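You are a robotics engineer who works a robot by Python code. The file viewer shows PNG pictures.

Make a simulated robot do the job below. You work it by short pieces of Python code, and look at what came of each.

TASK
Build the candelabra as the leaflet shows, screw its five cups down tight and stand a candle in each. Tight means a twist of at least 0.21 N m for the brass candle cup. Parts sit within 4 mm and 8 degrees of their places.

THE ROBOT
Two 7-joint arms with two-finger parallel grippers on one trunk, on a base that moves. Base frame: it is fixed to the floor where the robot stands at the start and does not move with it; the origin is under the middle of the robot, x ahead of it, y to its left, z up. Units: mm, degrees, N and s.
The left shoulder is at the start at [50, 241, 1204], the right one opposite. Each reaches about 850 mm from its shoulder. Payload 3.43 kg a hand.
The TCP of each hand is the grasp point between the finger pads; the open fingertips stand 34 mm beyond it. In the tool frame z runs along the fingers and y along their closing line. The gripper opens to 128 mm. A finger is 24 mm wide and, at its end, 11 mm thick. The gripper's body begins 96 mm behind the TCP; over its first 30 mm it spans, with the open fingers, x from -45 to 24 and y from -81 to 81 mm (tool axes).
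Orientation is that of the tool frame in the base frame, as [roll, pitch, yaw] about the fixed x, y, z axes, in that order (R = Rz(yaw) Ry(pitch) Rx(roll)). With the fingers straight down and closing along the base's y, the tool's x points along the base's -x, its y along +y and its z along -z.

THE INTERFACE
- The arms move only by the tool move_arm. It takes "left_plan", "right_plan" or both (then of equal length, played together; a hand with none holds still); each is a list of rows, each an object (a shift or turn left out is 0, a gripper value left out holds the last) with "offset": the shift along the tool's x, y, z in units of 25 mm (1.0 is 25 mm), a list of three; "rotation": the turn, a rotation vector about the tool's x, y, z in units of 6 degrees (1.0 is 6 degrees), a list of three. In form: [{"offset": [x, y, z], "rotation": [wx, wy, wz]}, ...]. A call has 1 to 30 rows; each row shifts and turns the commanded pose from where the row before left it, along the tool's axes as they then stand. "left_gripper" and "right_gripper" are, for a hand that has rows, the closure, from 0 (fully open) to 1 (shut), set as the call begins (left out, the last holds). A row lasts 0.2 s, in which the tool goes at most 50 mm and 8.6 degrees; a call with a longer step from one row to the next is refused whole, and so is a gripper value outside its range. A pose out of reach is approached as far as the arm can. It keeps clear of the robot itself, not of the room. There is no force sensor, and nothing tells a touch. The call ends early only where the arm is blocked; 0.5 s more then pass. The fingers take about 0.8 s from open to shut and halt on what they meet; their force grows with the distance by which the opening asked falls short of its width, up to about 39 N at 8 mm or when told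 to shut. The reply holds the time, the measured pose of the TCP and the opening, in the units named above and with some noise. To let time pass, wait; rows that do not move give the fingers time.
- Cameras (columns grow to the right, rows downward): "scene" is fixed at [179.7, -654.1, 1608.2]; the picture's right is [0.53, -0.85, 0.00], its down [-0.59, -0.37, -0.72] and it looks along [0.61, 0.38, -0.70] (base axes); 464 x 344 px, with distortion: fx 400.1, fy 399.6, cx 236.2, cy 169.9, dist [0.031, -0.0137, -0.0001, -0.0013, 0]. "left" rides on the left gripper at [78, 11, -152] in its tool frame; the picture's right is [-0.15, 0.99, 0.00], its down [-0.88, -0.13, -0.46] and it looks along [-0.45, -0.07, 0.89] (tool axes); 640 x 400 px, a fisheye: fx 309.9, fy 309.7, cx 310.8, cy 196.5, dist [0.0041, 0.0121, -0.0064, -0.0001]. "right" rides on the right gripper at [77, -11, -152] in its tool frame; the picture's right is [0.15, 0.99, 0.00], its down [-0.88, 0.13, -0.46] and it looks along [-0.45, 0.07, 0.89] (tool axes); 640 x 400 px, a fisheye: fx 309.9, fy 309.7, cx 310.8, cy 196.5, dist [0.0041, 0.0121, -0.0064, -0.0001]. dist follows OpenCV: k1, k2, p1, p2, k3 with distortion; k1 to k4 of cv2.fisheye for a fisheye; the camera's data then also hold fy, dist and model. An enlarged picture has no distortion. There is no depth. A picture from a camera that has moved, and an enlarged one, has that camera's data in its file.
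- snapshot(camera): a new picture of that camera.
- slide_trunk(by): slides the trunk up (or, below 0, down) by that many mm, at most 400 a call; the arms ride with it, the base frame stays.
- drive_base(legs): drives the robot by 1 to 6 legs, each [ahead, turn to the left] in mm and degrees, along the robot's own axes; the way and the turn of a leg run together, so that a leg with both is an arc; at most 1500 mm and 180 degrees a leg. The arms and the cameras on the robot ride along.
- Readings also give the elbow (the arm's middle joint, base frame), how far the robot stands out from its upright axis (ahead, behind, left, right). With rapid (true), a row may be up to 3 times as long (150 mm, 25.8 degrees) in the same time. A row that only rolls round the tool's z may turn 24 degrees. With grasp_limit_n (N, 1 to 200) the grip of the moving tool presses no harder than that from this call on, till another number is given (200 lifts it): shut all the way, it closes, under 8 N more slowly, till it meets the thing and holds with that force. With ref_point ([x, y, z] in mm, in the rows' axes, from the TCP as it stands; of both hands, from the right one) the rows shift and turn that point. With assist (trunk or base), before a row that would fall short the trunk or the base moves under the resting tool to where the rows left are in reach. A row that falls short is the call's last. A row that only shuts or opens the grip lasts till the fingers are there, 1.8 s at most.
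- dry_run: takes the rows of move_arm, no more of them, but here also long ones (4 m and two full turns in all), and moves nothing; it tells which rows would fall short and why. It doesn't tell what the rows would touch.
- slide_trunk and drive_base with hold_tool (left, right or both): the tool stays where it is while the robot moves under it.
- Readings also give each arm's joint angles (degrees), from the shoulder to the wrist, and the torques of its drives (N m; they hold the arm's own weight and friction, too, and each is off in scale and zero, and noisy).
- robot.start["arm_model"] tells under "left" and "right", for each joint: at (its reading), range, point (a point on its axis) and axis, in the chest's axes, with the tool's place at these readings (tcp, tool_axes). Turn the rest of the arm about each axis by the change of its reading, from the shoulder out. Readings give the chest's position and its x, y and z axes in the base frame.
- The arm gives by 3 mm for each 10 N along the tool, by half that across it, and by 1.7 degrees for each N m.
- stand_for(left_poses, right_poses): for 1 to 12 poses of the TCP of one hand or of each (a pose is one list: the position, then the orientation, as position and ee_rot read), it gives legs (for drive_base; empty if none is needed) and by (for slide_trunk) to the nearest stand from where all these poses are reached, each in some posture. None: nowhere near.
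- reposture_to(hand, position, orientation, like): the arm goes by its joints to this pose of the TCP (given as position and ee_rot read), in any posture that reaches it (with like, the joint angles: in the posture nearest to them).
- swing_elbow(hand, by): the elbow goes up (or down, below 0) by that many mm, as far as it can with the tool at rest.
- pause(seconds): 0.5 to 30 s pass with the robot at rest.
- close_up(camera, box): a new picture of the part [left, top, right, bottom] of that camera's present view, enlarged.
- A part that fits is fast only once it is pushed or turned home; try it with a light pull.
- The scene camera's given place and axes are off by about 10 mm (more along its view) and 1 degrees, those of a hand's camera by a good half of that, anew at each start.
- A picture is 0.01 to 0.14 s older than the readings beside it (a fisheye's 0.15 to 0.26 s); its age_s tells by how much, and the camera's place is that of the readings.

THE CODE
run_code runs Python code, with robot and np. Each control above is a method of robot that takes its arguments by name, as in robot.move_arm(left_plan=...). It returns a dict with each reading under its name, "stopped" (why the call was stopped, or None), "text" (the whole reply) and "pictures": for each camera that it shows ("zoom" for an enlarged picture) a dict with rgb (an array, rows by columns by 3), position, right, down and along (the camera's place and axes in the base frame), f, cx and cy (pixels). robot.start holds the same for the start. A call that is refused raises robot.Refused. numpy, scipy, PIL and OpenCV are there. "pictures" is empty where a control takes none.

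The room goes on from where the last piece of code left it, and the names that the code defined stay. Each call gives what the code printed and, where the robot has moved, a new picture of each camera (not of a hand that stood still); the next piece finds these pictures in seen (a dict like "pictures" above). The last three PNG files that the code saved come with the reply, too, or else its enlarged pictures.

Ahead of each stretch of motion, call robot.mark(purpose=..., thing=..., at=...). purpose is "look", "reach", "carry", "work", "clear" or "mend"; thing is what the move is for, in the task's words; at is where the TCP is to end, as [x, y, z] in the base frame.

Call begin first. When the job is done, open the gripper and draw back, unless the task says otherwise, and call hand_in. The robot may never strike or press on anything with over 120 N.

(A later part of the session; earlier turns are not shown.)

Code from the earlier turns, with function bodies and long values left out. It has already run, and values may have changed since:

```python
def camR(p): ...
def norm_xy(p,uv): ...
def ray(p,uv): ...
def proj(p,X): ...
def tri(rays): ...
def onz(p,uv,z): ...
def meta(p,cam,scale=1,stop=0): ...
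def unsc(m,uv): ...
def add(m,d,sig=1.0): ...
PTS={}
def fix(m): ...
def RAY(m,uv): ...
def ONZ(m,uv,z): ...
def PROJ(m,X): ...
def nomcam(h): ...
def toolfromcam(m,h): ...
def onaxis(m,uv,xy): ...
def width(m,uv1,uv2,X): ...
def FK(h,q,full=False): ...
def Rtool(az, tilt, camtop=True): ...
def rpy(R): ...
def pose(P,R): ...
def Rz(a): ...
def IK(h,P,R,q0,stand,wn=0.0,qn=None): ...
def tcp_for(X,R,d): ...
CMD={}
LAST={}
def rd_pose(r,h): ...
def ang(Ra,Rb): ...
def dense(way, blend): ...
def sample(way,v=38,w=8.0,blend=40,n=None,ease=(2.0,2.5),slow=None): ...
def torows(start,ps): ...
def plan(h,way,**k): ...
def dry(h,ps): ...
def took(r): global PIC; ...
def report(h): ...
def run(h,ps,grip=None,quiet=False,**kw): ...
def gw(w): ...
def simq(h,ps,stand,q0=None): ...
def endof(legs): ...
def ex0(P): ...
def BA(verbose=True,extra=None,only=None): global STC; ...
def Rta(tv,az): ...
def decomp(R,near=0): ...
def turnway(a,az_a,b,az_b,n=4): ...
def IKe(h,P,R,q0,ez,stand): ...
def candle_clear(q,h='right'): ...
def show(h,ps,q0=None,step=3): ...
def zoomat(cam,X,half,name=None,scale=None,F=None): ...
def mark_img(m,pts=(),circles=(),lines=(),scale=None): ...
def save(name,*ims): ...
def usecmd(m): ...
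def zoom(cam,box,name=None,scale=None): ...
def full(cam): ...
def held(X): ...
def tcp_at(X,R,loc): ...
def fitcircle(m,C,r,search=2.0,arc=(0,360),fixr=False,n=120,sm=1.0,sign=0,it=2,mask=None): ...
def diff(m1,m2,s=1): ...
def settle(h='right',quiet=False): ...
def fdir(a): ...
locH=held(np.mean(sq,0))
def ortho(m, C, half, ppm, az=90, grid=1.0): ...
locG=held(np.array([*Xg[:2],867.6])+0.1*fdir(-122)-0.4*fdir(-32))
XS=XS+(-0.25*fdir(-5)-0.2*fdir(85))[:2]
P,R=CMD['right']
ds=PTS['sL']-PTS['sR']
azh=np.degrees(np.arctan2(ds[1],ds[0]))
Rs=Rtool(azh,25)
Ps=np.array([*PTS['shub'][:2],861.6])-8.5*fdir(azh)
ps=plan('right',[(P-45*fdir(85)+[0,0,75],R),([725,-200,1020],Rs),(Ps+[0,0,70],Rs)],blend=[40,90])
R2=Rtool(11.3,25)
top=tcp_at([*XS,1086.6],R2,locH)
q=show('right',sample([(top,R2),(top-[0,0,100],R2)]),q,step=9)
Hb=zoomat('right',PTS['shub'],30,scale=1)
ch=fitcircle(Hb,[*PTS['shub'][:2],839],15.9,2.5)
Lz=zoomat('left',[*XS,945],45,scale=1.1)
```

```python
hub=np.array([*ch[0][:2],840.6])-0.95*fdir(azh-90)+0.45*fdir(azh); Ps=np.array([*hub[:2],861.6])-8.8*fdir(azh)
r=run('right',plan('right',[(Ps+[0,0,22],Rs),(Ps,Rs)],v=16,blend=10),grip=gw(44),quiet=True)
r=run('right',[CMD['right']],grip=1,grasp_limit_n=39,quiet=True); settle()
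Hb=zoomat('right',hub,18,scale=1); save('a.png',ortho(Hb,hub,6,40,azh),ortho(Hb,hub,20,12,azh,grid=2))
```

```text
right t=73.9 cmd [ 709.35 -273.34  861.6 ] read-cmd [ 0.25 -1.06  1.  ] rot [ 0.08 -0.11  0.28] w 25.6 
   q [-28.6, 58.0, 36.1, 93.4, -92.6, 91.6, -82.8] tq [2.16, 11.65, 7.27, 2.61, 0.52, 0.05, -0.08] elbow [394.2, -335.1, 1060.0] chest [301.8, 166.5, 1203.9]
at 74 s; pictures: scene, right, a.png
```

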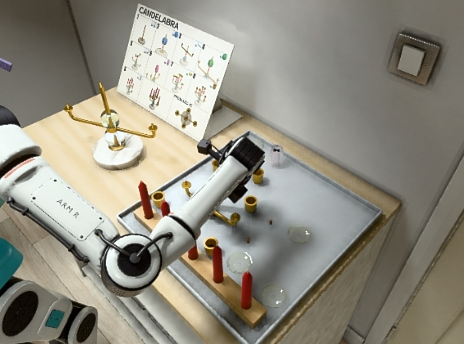

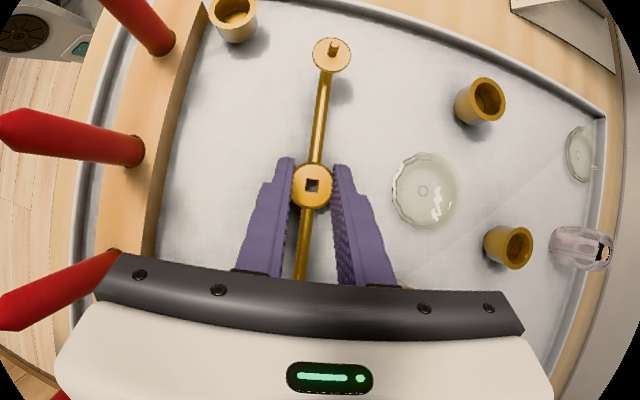

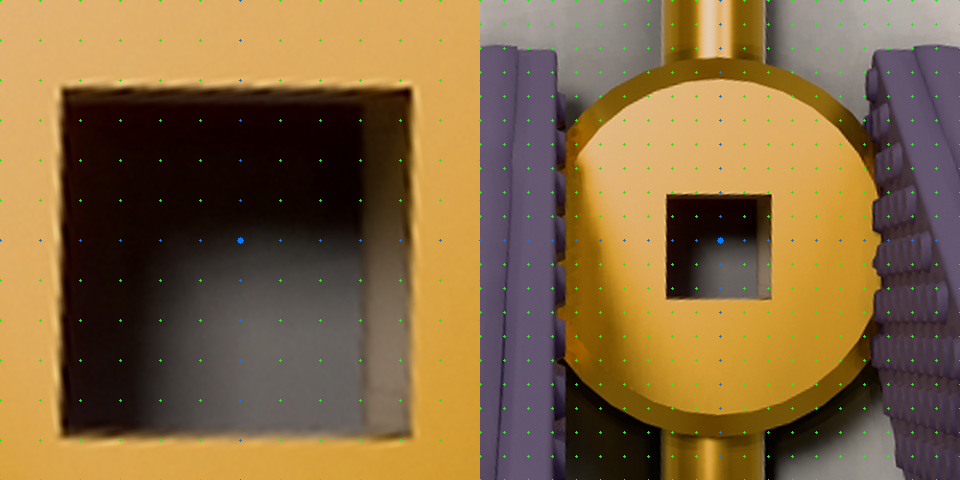

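```python
locH=held(hub-0.08*fdir(azh-90)-0.57*fdir(azh)); print(locH)
XS=np.array([759.0,85.9]); azs=11.3; R2=Rtool(azs,25); top=tcp_at([*XS,1083],R2,locH)
robot.mark(purpose='carry',thing='short arm',at=tcp_at([*XS,985.5],R2,locH).tolist())
ps=plan('right',[(Ps+[8,0,185],Rs),(top+[0,-70,38],Rtool(20,25)),(top+[0,0,30],R2),(top,R2)],blend=[90,60,16],ease=(2,4))
rr=dry('right',ps)
for P,R in ps[::2]:
    hb=P+R@locH; f_=R@Rs.T@fdir(azh); print(np.round(hb),np.round(hb+82*f_),np.round(hb-82*f_))
if 'every row' in rr['text']:
    r=run('right',ps,quiet=True); settle()
    Hb=zoomat('right',[*XS,1070],8,scale=1.6)
    save('a.png',ortho(Hb,[*XS,1083],6,40,azs),ortho(Hb,[*XS,1061.5],6,40,azs),ortho(Hb,[*XS,1046.5],6,40,azs))
    Lz=zoomat('left',[*XS,1065],30,scale=1.2); save('b.png',mark_img(Lz,[[*XS,1061.5]]))
```

```text
[-1.42 -0.08 22.51]
18 rows; every row is in reach
[ 711. -265.  853.] [ 725. -184.  853.] [ 698. -346.  853.]
[ 714. -265.  919.] [ 728. -184.  919.] [ 700. -346.  919.]
[ 719. -255.  991.] [ 735. -174.  991.] [ 702. -335.  991.]
[ 727. -206. 1043.] [ 758. -130. 1043.] [ 696. -282. 1043.]
[ 737. -138. 1068.] [ 786.  -72. 1068.] [ 688. -204. 1068.]
[ 747.  -70. 1091.] [ 811.  -19. 1091.] [ 683. -122. 1091.]
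[ 756.   -2. 1112.] [ 830.   32. 1112.] [ 681.  -36. 1112.]
[ 759.   66. 1115.] [ 839.   85. 1115.] [ 679.   46. 1115.]
[ 759.   86. 1089.] [ 839.  102. 1089.] [ 679.   70. 1089.]
right t=78.3 cmd [ 750.95   84.21 1104.  ] read-cmd [ 2.15 -2.01  0.6 ] rot [0.03 0.31 0.04] w 25.6 
   q [-36.2, 138.4, 55.4, 126.9, -80.6, 66.3, 77.0] tq [9.08, 2.89, 6.86, -3.82, -0.65, -0.09, -0.09] elbow [588.2, -221.4, 1391.6] chest [301.3, 164.5, 1202.8]
at 78 s; pictures: scene, right, a.png, b.png
```

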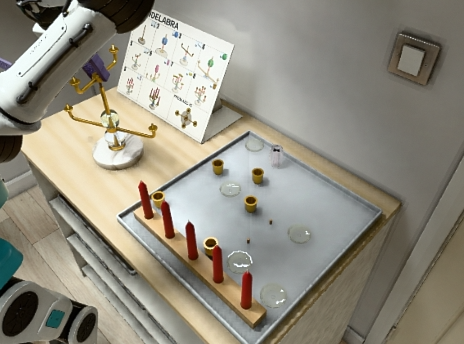

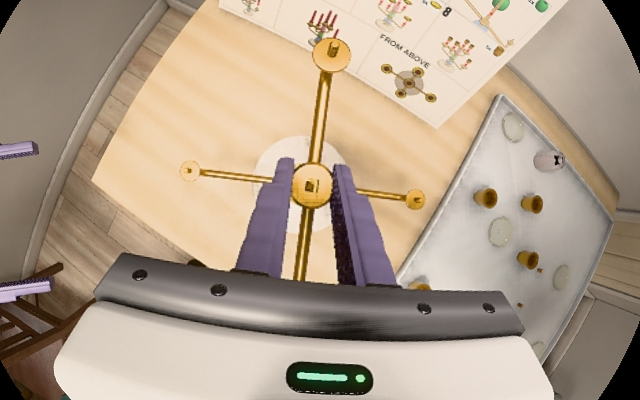

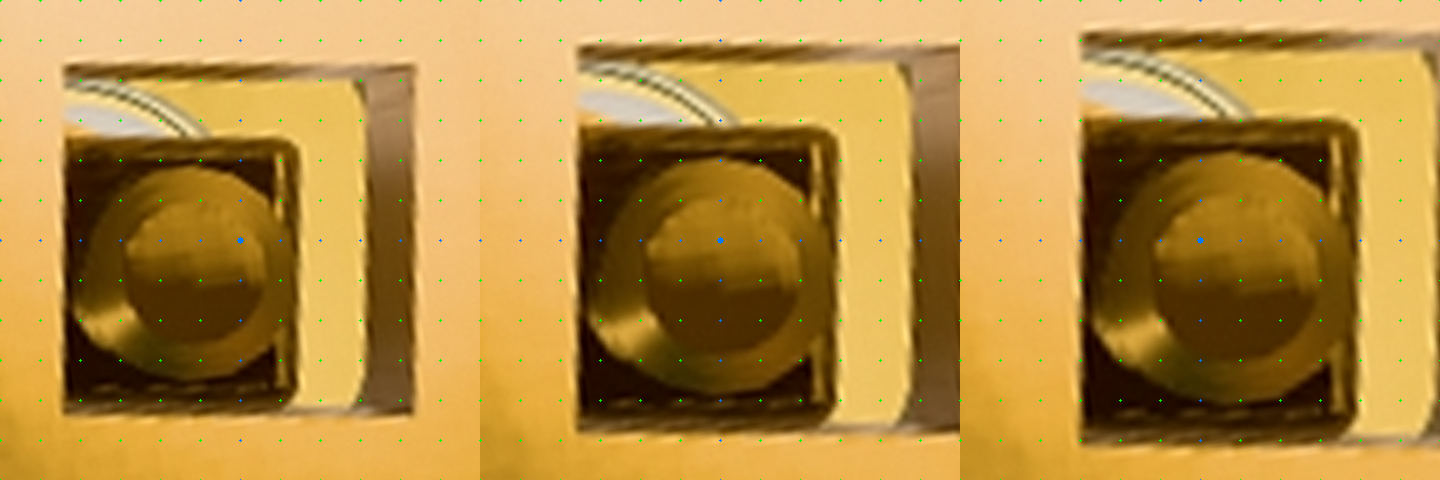

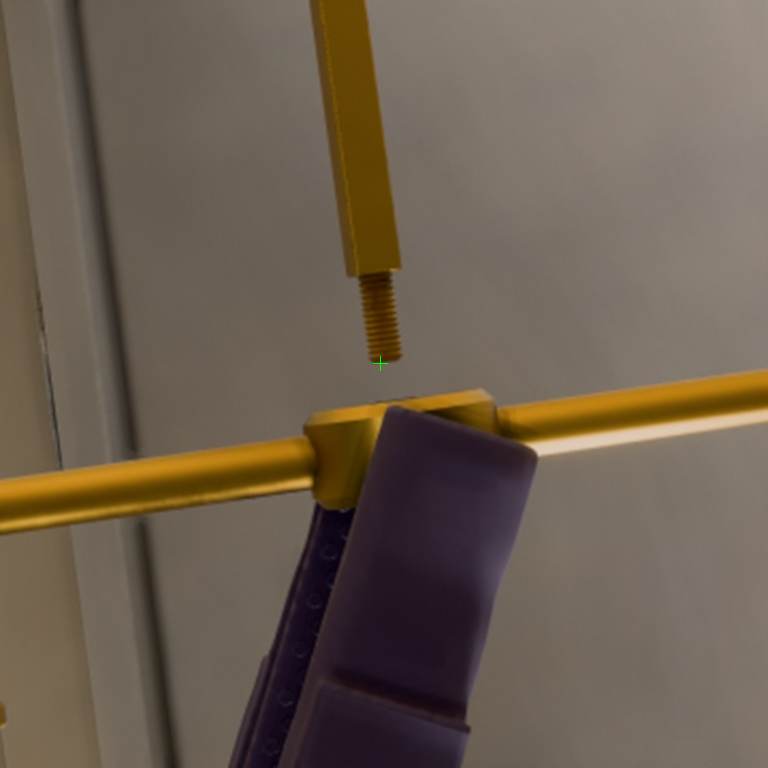

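```python
XS=XS+(-0.9*fdir(azs))[:2]; azs=11.0; R2=Rtool(azs,25); print(XS)
r=run('right',plan('right',[(tcp_at([*XS,1079],R2,locH),R2),(tcp_at([*XS,1064.8],R2,locH),R2)],v=7,blend=2),quiet=True); settle()
Hb=zoomat('right',[*XS,1060],8,scale=1.6)
save('a.png',ortho(Hb,[*XS,1064.8],6,40,azs),ortho(Hb,[*XS,1061.5],6,40,azs),ortho(Hb,[*XS,1046.5],6,40,azs))
```

```text
[758.12  85.72]
right t=80.1 cmd [ 750.05   84.07 1085.8 ] read-cmd [ 1.05 -2.77  0.4 ] rot [-0.22  0.16 -0.18] w 25.6 
   q [-37.6, 139.0, 53.5, 128.7, -83.9, 64.3, 80.2] tq [8.94, 3.11, 6.72, -3.62, -0.66, -0.07, -0.08] elbow [593.5, -215.0, 1390.0] chest [301.3, 164.5, 1202.8]
at 80 s; pictures: scene, right, a.png
```

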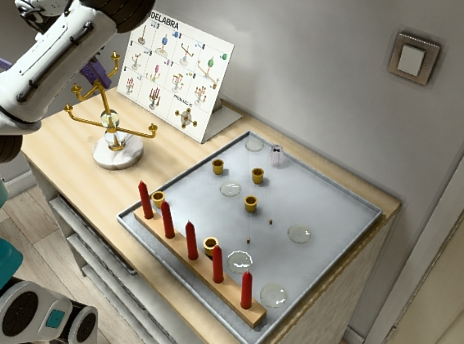

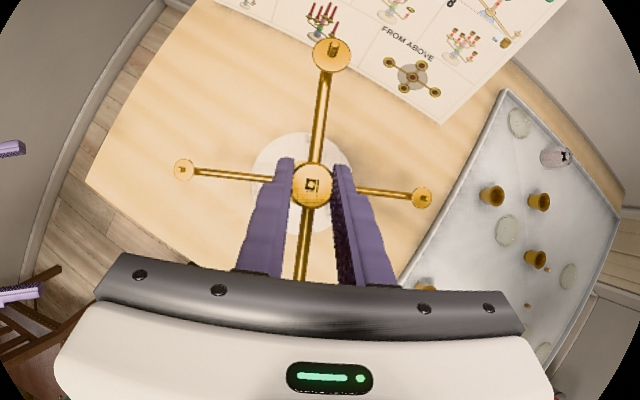

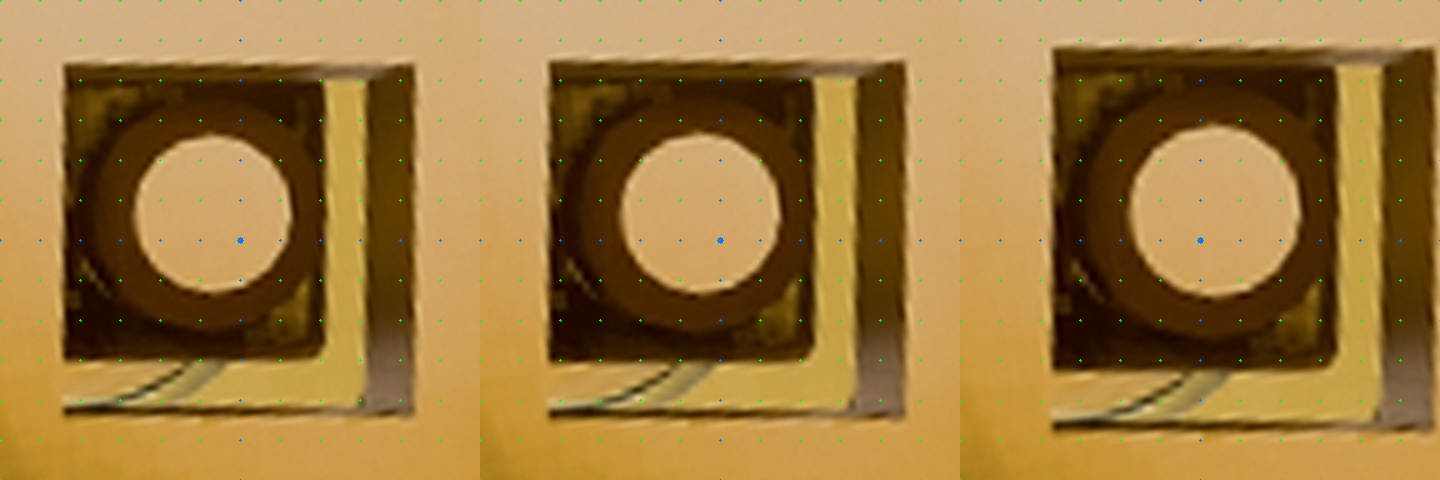

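```python
XS=XS+(-0.3*fdir(azs-90)+0.42*fdir(azs))[:2]; print(XS)
ps=[(tcp_at([*XS,z],R2,locH),R2) for z in (1064.6,1063.6,1062,1060.2,1058.5)]
r=run('right',ps,quiet=True); settle()
Hb=zoomat('right',[*XS,1056],8,scale=1.6)
save('a.png',ortho(Hb,[*XS,1058.5],6,40,azs),ortho(Hb,[*XS,1046.5],6,40,azs))
Lz=zoomat('left',[*XS,1052],25,scale=1.0); save('b.png',mark_img(Lz,[[*XS,1046.5]]))
```

```text
[758.47  86.1 ]
right t=81.8 cmd [ 750.41   84.45 1079.5 ] read-cmd [ 1.09 -1.85 -0.3 ] rot [-0.11  0.08 -0.14] w 25.6 
   q [-39.1, 138.8, 53.8, 129.2, -85.7, 64.3, 81.5] tq [7.99, 2.62, 6.4, -2.48, -0.29, 0.0, -0.03] elbow [597.8, -215.6, 1384.3] chest [300.9, 165.2, 1203.3]
at 82 s; pictures: scene, right, a.png, b.png
```

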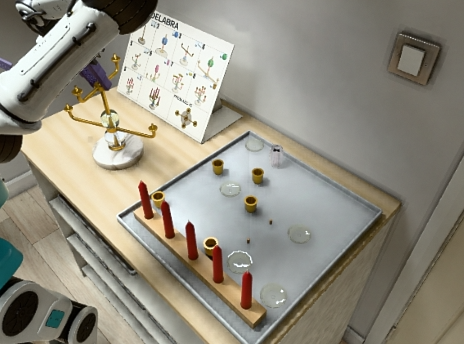

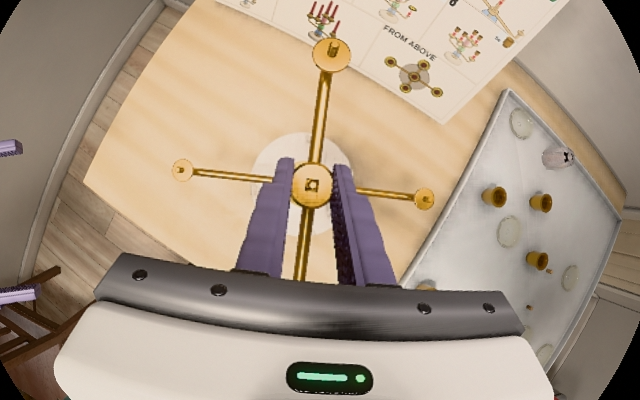

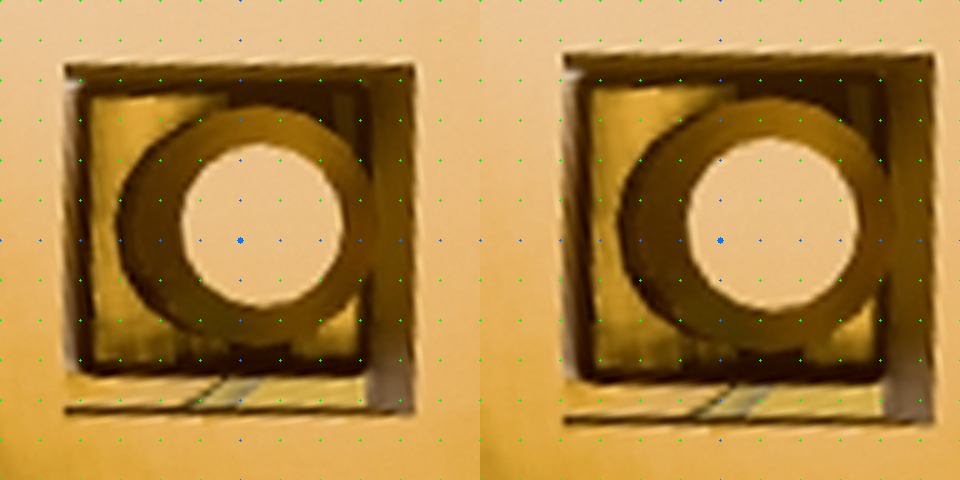

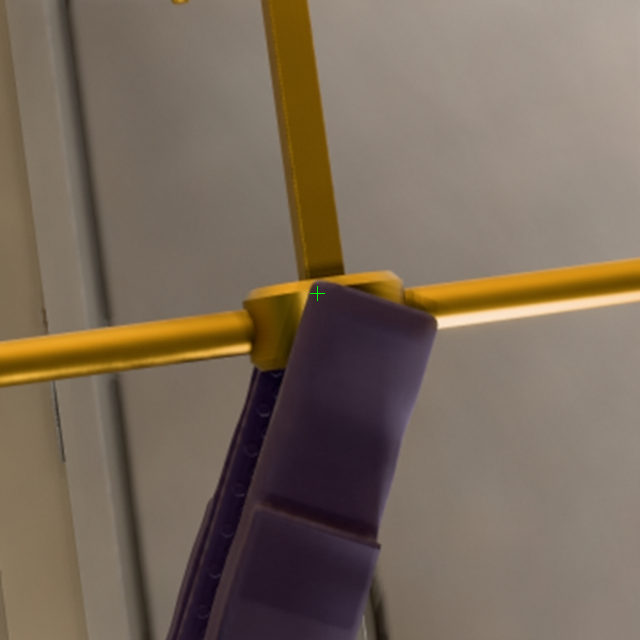

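```python
XS=XS+(0.2*fdir(azs-90)+0.2*fdir(azs))[:2]
ps=plan('right',[(tcp_at([*XS,984.8],R2,locH),R2)],v=13,ease=(2.5,3))
r=run('right',ps,quiet=True); settle()
Lz=zoomat('left',[*XS,975],45,scale=1.3); save('b.png',mark_img(Lz,[[*XS,968.5],[*XS,985.5]]))
```

```text
right t=84.3 cmd [ 750.64   84.29 1005.8 ] read-cmd [ 2.16 -0.89  0.5 ] rot [-0.13  0.18 -0.14] w 25.6 
   q [-47.3, 141.9, 47.1, 132.0, -101.0, 57.7, 92.4] tq [9.6, 2.08, 6.54, -1.96, -0.41, 0.17, -0.08] elbow [625.4, -197.6, 1366.6] chest [300.7, 165.2, 1203.3]
at 84 s; pictures: scene, right, b.png
```

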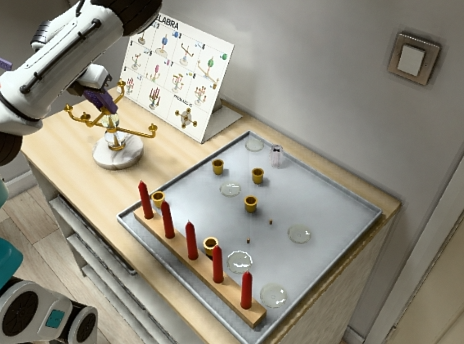

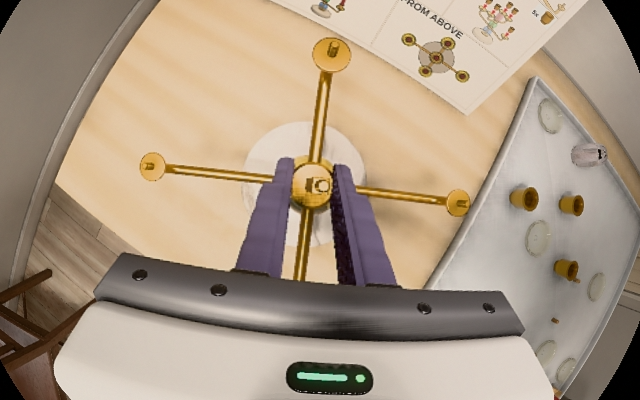

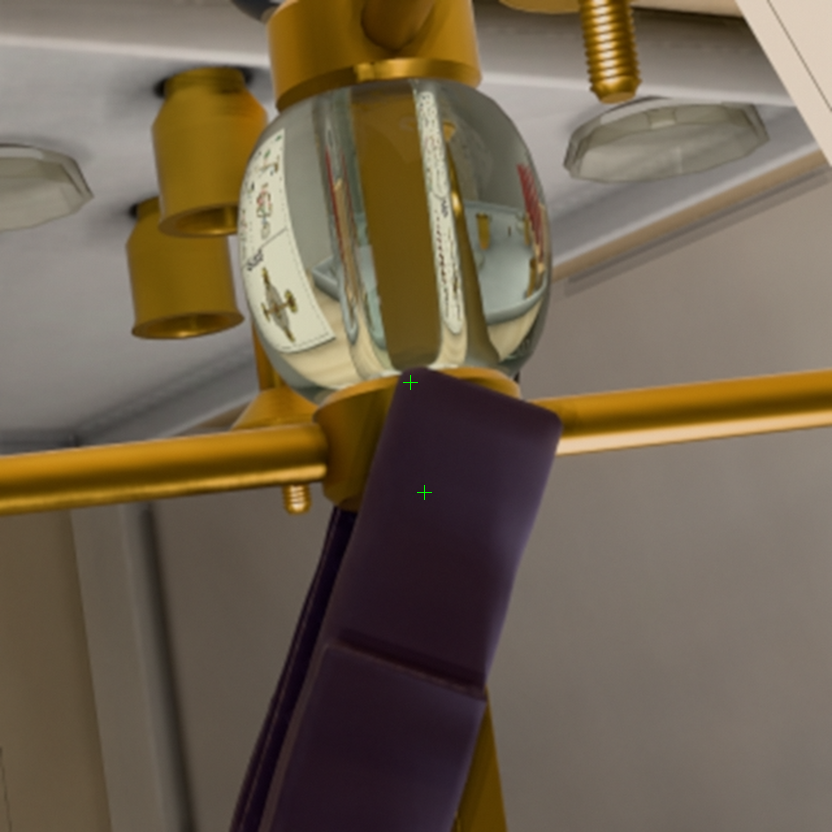

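```python
P,R=CMD['right']
robot.mark(purpose='clear',thing='short arm',at=(P-30*fdir(azs)+[0,0,100]).tolist())
r=run('right',[CMD['right']],grip=gw(50),quiet=True)
Rp=Rtool(-18,25); Xp=np.array([951.8,-328.1,854.5]); Pp=tcp_for(Xp,Rp,20)
ps=plan('right',[(P-32*fdir(azs)+[0,0,112],R),([840,-170,1050],Rtool(-5,25)),(Pp+[0,0,62]-12*fdir(-18),Rp)],blend=[32,120])
rr=dry('right',ps); show('right',ps,step=5)
for P_,R_t in ps[:8]: print(np.round(P_))
if 'every row' in rr['text']:
    robot.mark(purpose='reach',thing='pink bead',at=Pp.tolist())
    r=run('right',ps,grip=gw(58),quiet=True); settle()
    Hb=zoomat('right',[*Xp[:2],885],35,scale=1); save('a.png',ortho(Hb,[*Xp[:2],885],12,25,-18),ortho(Hb,Xp,30,10,-18,grid=4))
    Lz=zoomat('left',[*XS,990],110,scale=1.6); save('b.png',mark_img(Lz,[[*XS,968.5],[*XS,985.5]]))
```

```text
18 rows; every row is in reach
  [-46. 141.  48. 132. -99.  58.  91.] 0.0 [ 619. -200. 1370.] 283 cand 316
  [-31. 122.  48. 132. -86.  72.  72.] 0.0 [ 550. -289. 1348.] 286 cand 316
  [-32. 101.  37. 116. -99.  74.  52.] 0.0 [ 509. -346. 1255.] 356 cand 280
  [-50. 106.  33.  86. -94.  52.  40.] 0.0 [ 540. -332. 1252.] 474 cand 256
  [-57. 109.  34.  78. -89.  48.  37.] 0.0 [ 557. -323. 1251.] 500 cand 255
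[ 747.   84. 1017.]
[ 739.   82. 1047.]
[ 729.   80. 1082.]
[ 727.   64. 1111.]
[ 742.   32. 1105.]
[ 758.   -1. 1096.]
[ 773.  -33. 1087.]
[ 789.  -65. 1079.]
right t=89.7 cmd [ 932.35 -321.78  934.63] read-cmd [ 0.35 -0.02  0.97] rot [-0.14  0.15  0.22] w 57.8 
   q [-53.5, 110.6, 28.6, 78.3, -87.7, 46.0, 37.1] tq [9.36, 8.35, 7.26, -1.83, -0.26, -0.35, -0.06] elbow [562.7, -320.6, 1260.1] chest [300.5, 165.2, 1203.1]
at 90 s; pictures: scene, right, a.png, b.png
```

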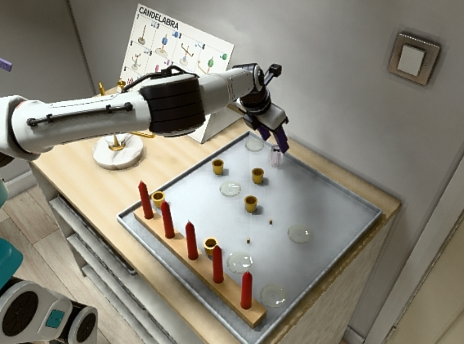

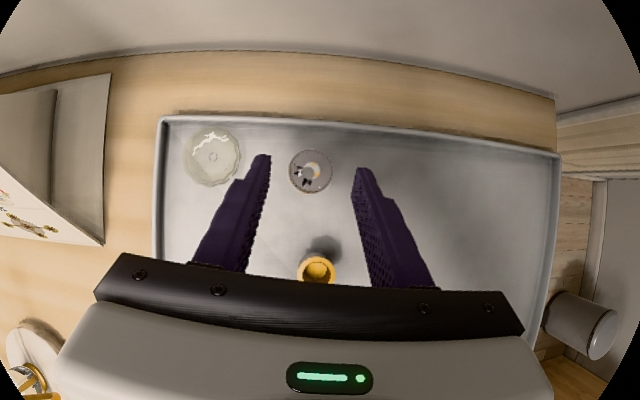

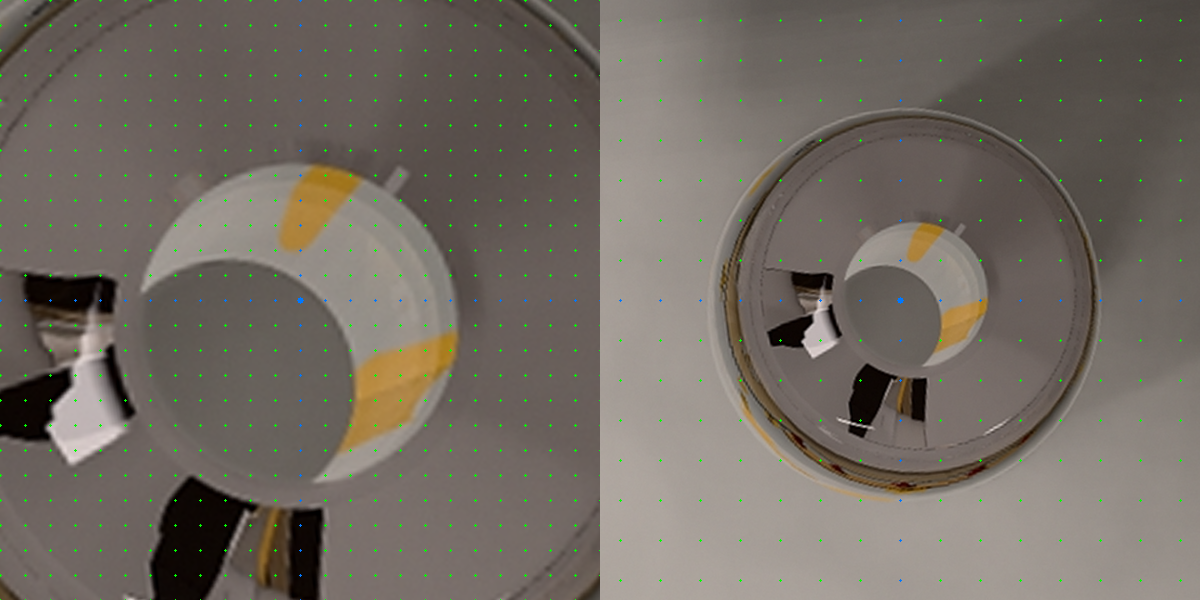

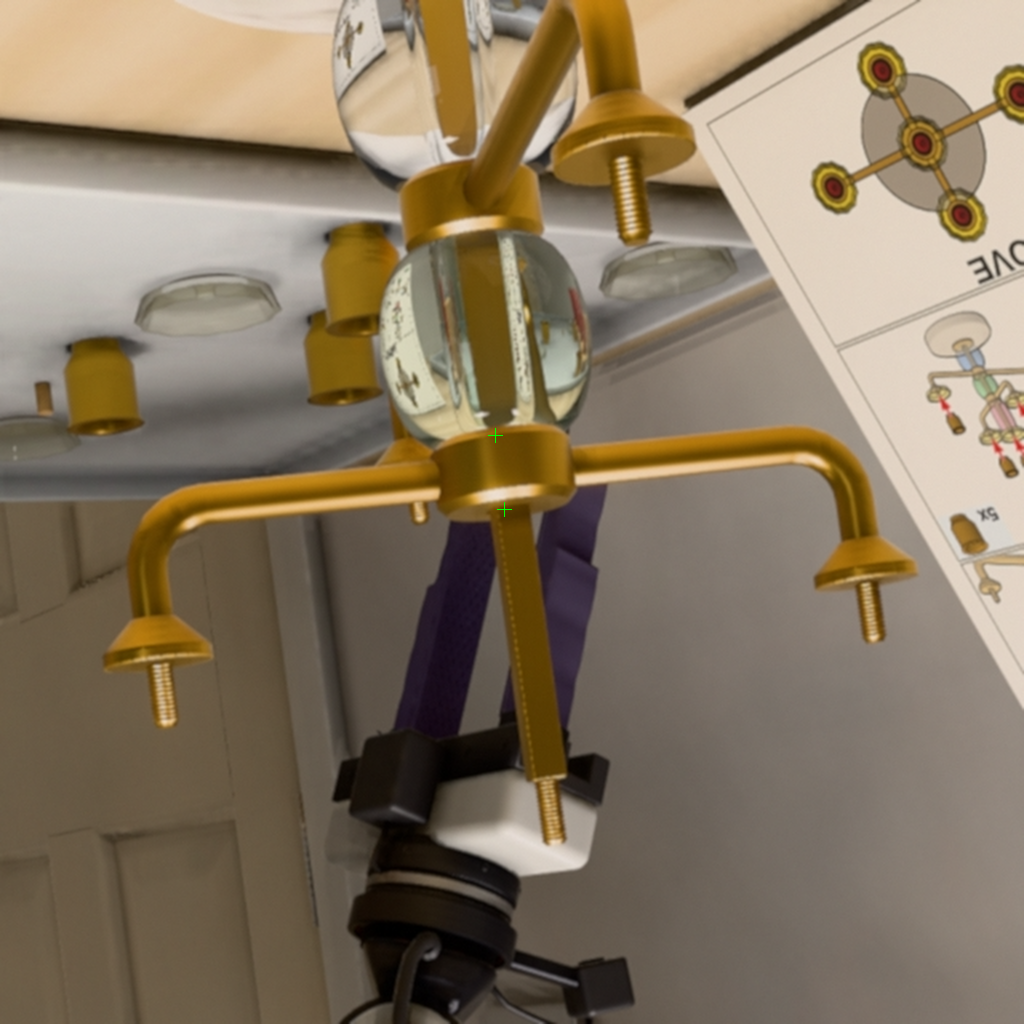

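```python
Dz=zoomat('right',PTS['dish1'],38,scale=1); 
im1=ortho(Dz,[*PTS['dish1'][:2],833],34,14,-18,grid=4)
Xp=Xp+0.1*fdir(-108)-0.6*fdir(-18); Pp=tcp_for(Xp,Rp,20)
r=run('right',plan('right',[(Pp+[0,0,28]-3*fdir(-18),Rp),(Pp,Rp)],v=18,blend=15),quiet=True)
r=run('right',[CMD['right']],grip=1,grasp_limit_n=22,quiet=True); settle()
Hb=zoomat('right',[*Xp[:2],885],35,scale=1); save('a.png',ortho(Hb,[*Xp[:2],885],12,25,-18),ortho(Hb,Xp,30,10,-18,grid=4))
Dz2=zoomat('right',PTS['dish1'],38,scale=1); save('b.png',im1)
Ls=zoomat('left',PTS['dish2'],36,scale=1.2,name='c.png')
```

```text
right t=93.4 cmd [ 943.16 -325.4   872.63] read-cmd [ 0.34  0.1  -0.73] rot [-0.23  0.18  0.17] w 37.1 
   q [-63.6, 120.0, 20.0, 70.9, -73.8, 30.9, 33.8] tq [9.94, 5.88, 5.75, -2.88, -0.13, -0.39, -0.08] elbow [604.3, -291.1, 1256.4] chest [301.0, 164.6, 1203.0]
at 93 s; pictures: scene, right, a.png, b.png, c.png
```

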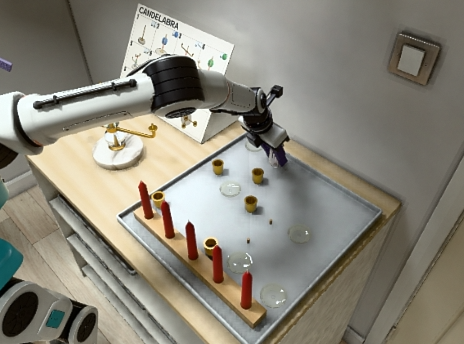

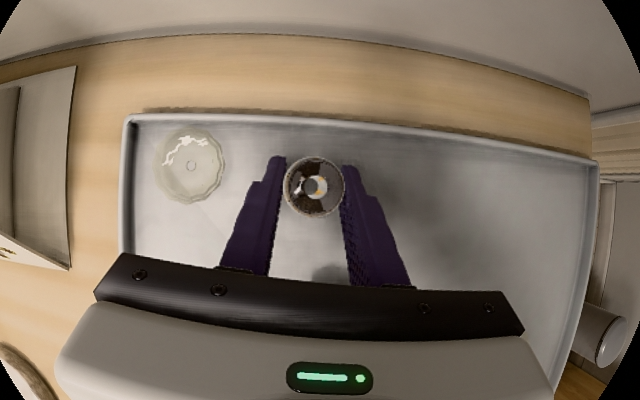

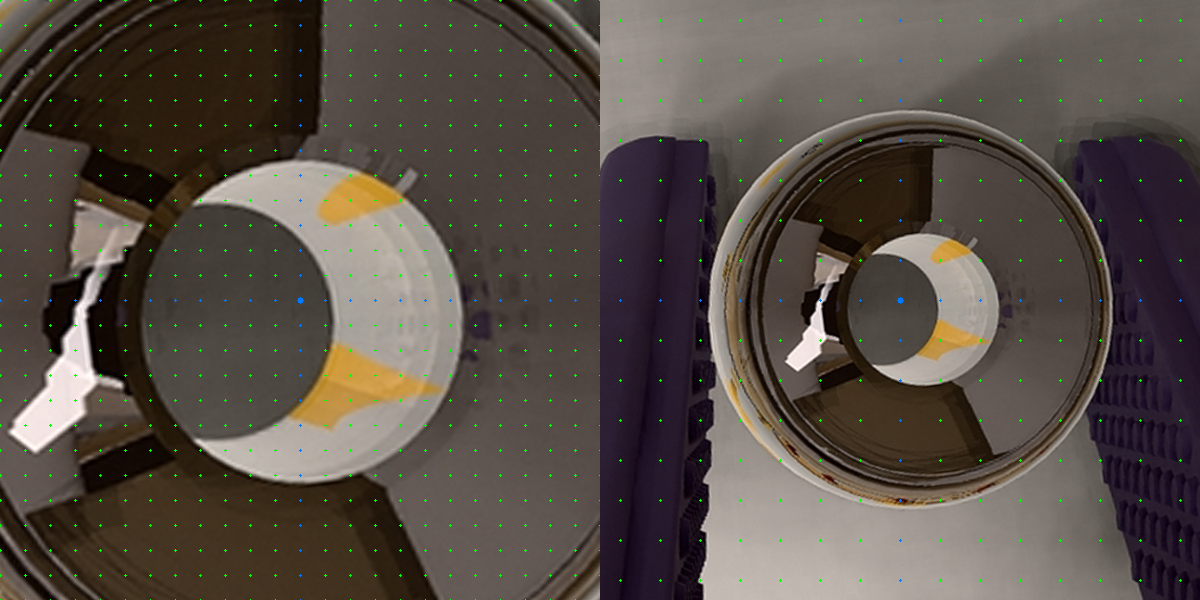

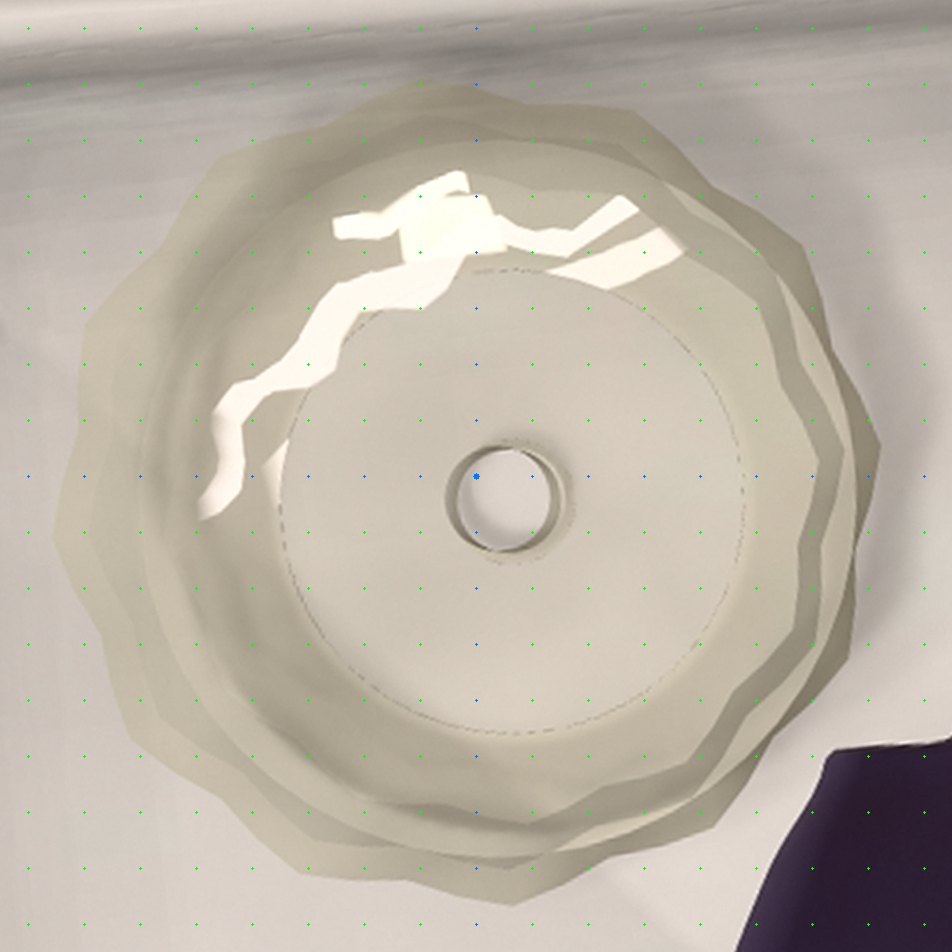

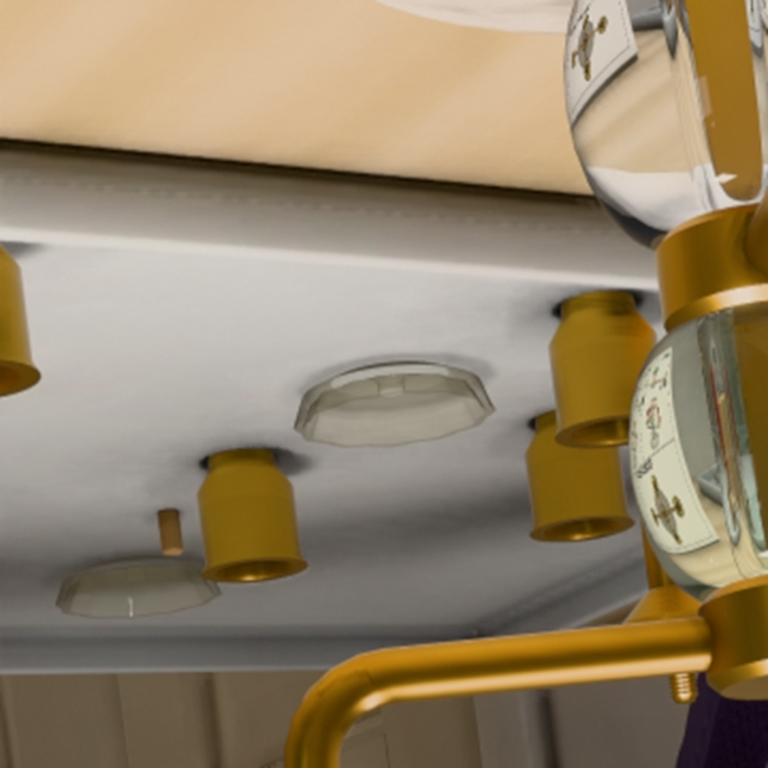

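```python
locP=held(np.array([*Xp[:2],885])+0.03*fdir(-108)-0.87*fdir(-18)); print(locP)
XS=np.array([759.1,85.8]); azp=70; R2=Rtool(azp,25); top=tcp_at([*XS,1061.5+7+61.5],R2,locP)
robot.mark(purpose='carry',thing='pink bead',at=tcp_at([*XS,1046.8],R2,locP).tolist())
ps=plan('right',[(Pp+[-10,0,110],Rp),(top+[22,-80,36],Rtool(58,25)),(top+[0,0,28],R2),(top,R2)],blend=[70,70,15],ease=(2,4))
rr=dry('right',ps)
for P_,R_t in ps[::2]: print(np.round(P_+R_t@locP-[0,0,61.5]))
if 'every row' in rr['text']:
    r=run('right',ps,quiet=True); settle()
    Hb=zoomat('right',[*XS,1105],12,scale=1); save('a.png',ortho(Hb,[*XS,1130],8,30,azp),ortho(Hb,[*XS,1068.5],8,30,azp),ortho(Hb,[*XS,1061.5],8,30,azp))
    Lz=zoomat('left',[*XS,1085],45,scale=1.2); save('b.png',mark_img(Lz,[[*XS,1061.5]]))
```

```text
[12.1   0.03 -8.01]
19 rows; every row is in reach
[ 949. -328.  835.]
[ 942. -325.  902.]
[ 920. -282.  956.]
[ 891. -221.  988.]
[ 862. -159. 1020.]
[ 832.  -97. 1052.]
[ 803.  -35. 1083.]
[ 775.   32. 1101.]
[ 759.   85. 1090.]
[ 759.   86. 1068.]
right t=98.2 cmd [ 756.48   78.69 1117.63] read-cmd [1.52 0.01 1.57] rot [-0.    0.29 -0.17] w 37.1 
   q [-27.9, 131.2, 39.1, 117.2, -50.0, 53.3, -13.8] tq [8.51, 5.22, 7.14, -3.7, 0.17, -0.56, -0.07] elbow [555.7, -259.0, 1388.8] chest [301.4, 166.4, 1204.7]
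at 98 s; pictures: scene, right, a.png, b.png
```

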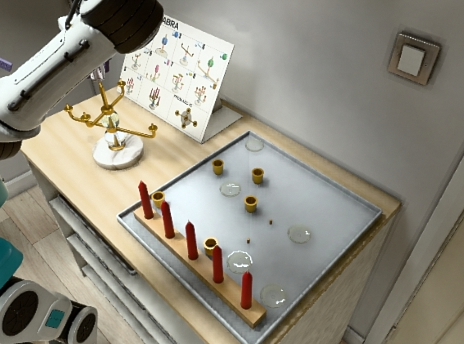

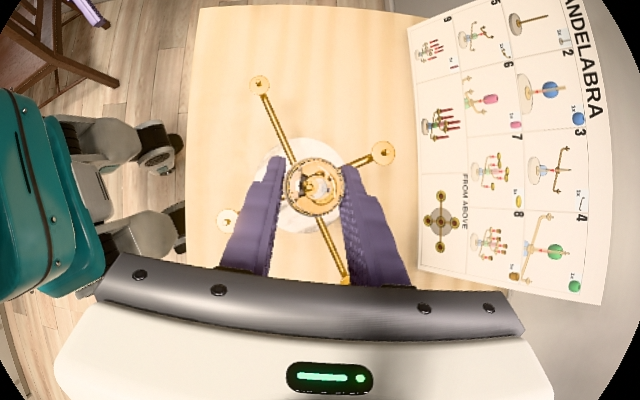

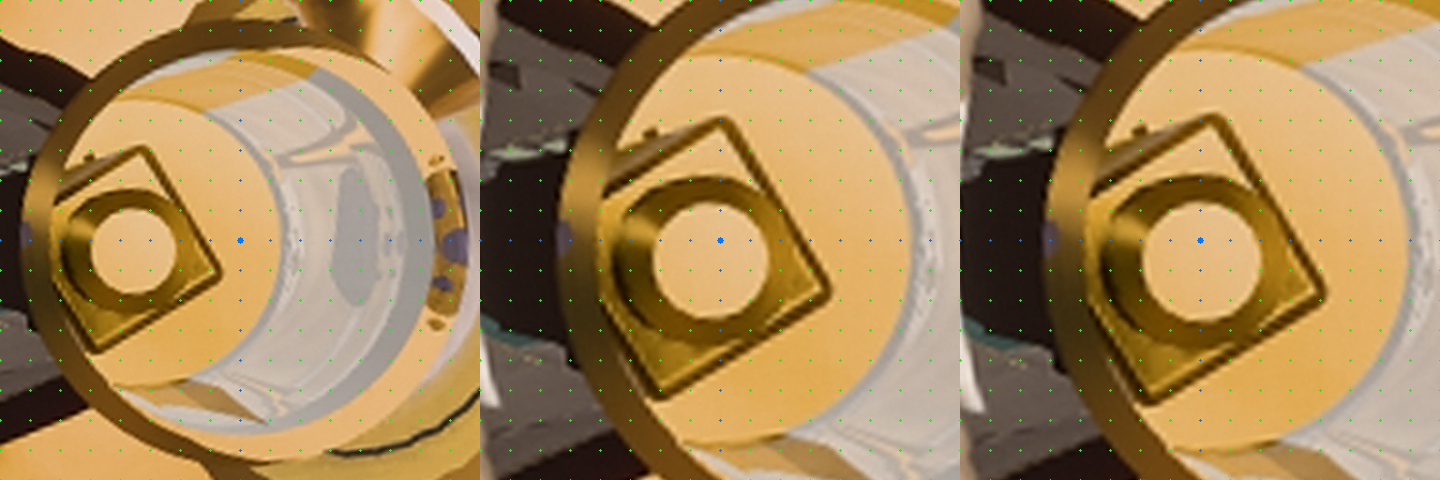

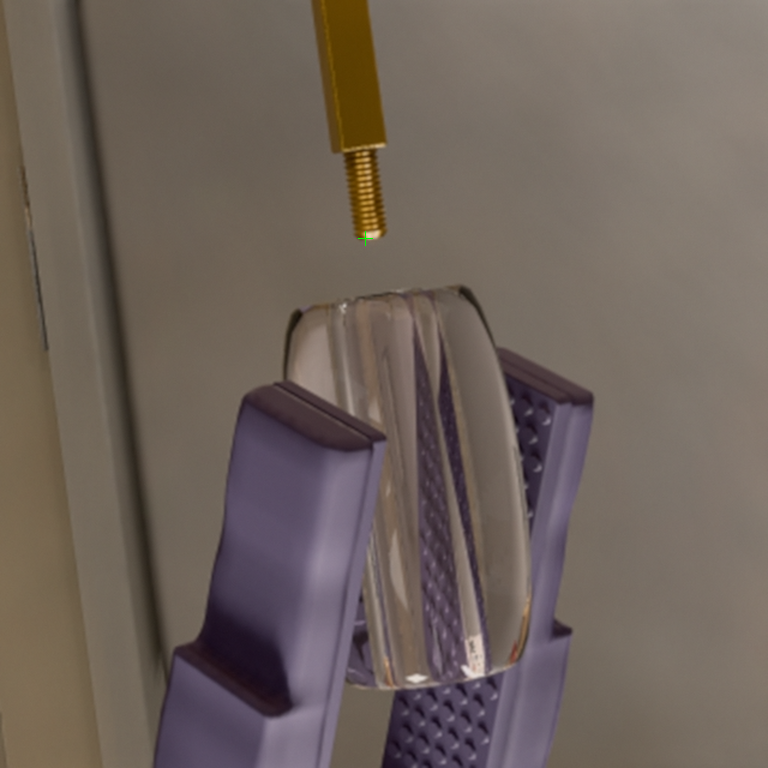

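```python
XS=XS+(-0.45*fdir(azp))[:2]
ps=plan('right',[(tcp_at([*XS,1045.4],R2,locP),R2)],slow=lambda P: 8 if P[2]>1088 else 15,ease=(1,3))
r=run('right',ps,quiet=True); settle()
Lz=zoomat('left',[*XS,1022],48,scale=1.3); save('b.png',mark_img(Lz,[[*XS,985.3],[*XS,1046.5]]))
```

```text
right t=101.1 cmd [ 756.32   78.26 1033.03] read-cmd [ 0.48 -1.66  0.07] rot [-0.    0.29 -0.17] w 37.1 
   q [-35.8, 132.0, 32.7, 122.0, -60.6, 39.9, -10.4] tq [8.97, 4.3, 7.07, -2.65, 0.11, -0.59, -0.09] elbow [584.5, -250.3, 1367.5] chest [301.0, 165.8, 1204.3]
at 101 s; pictures: scene, right, b.png
```

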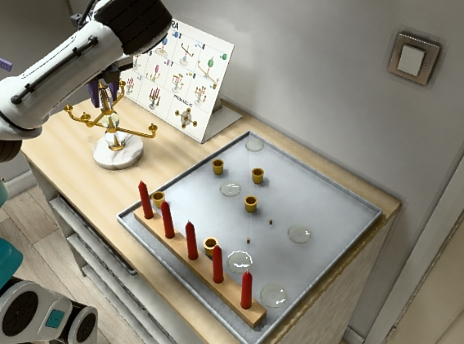

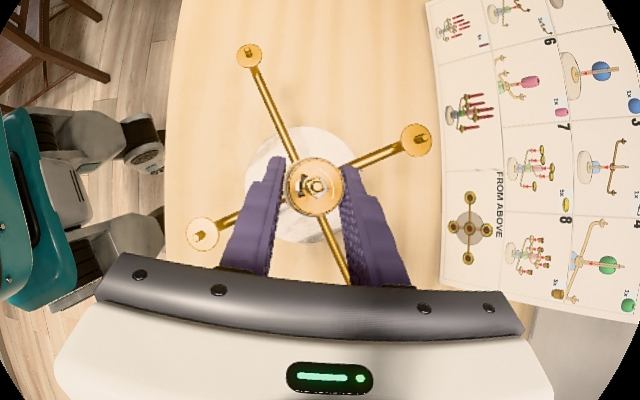

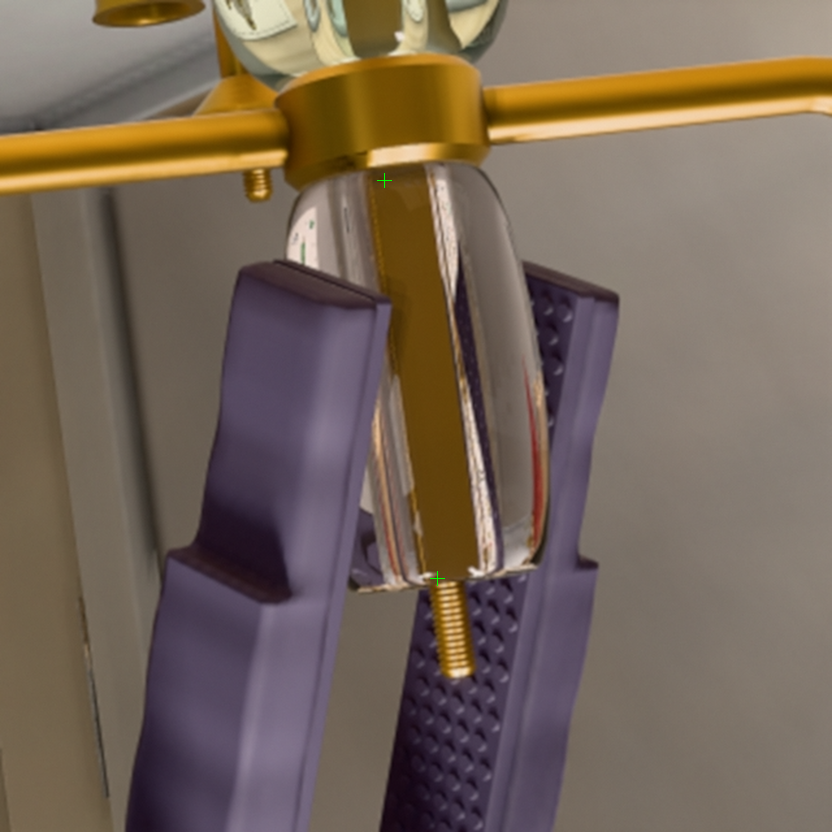

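```python
XC=np.array([759.1,85.8])
ST={'LL':np.array([*(XC+130.3*fdir(101.3)[:2]),964.4]),'LR':np.array([*(XC-130.3*fdir(101.3)[:2]),964.4]),'SF':np.array([*(XC+82*fdir(11.3)[:2]),1024.7]),'SN':np.array([*(XC-82*fdir(11.3)[:2]),1024.7]),'C':np.array([*XC,1061.5])}
Fr=full('right');Fl=full('left'); ims=[];iml=[];ZR={};ZL={}
for k in ('LL','SF','SN'):
    ZR[k]=zoomat('right',ST[k]-[0,0,8],20,scale=0.7,F=Fr); ims.append(mark_img(ZR[k],[ST[k],ST[k]-[0,0,15]]))
    ZL[k]=zoomat('left',ST[k]-[0,0,8],20,scale=0.7,F=Fl); iml.append(mark_img(ZL[k],[ST[k],ST[k]-[0,0,15]]))
save('a.png',np.vstack([np.hstack(ims),np.hstack(iml)]))
P,R=CMD['right']
robot.mark(purpose='clear',thing='pink bead',at=(P-40*fdir(azp)+[0,0,75]).tolist())
r=run('right',[CMD['right']],grip=gw(56),quiet=True)
def dishgrasp(X,az,t,fw=None):
    tt=np.radians(t); R=Rtool(az,t); cx=-12 if t>=0 else 12
    c=R@[cx,0,34]; fw=(9 if t>10 else 12) if fw is None else fw
    low=np.array([X[0],X[1],825.3])-np.sign(t+1e-9)*fw*fdir(az)
    return low-c,R
X1=np.array([*PTS['dish1'][:2],834])+(-0.2*fdir(-108)-1.3*fdir(-18)); azd=-26.4
Pd,Rd=dishgrasp(X1,azd,18); print(Pd)
ps=plan('right',[(P-45*fdir(azp)+[0,0,80],R),([840,-150,1060],Rtool(10,20)),(Pd+[0,0,55]-6*fdir(azd),Rd)],blend=[35,120])
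rr=dry('right',ps); show('right',ps,step=5)
for P_,R_t in ps[::2]: print(np.round(P_))
```

```text
[ 976.43 -237.34  861.34]
18 rows; every row is in reach
  [-34. 131.  33. 122. -60.  42. -11.] 0.0 [ 572. -258. 1368.] 330 cand 319
  [-14. 118.  22. 120. -63.  58.   0.] 0.0 [ 506. -314. 1346.] 339 cand 321
  [-18. 121.  10. 109. -73.  54.  27.] 0.0 [ 517. -306. 1351.] 387 cand 320
  [-55. 133.  18.  76. -66.  43.  44.] 0.0 [ 625. -242. 1311.] 504 cand 296
  [-63. 135.  21.  67. -62.  44.  45.] 0.0 [ 645. -228. 1289.] 531 cand 284
[ 754.   73. 1043.]
[ 745.   42. 1098.]
[ 764.   -8. 1100.]
[ 789.  -54. 1087.]
[ 814.  -99. 1073.]
[ 846. -141. 1048.]
[ 887. -179. 1008.]
[ 930. -208.  961.]
[ 965. -231.  923.]
at 102 s; pictures: scene, right, a.png
```

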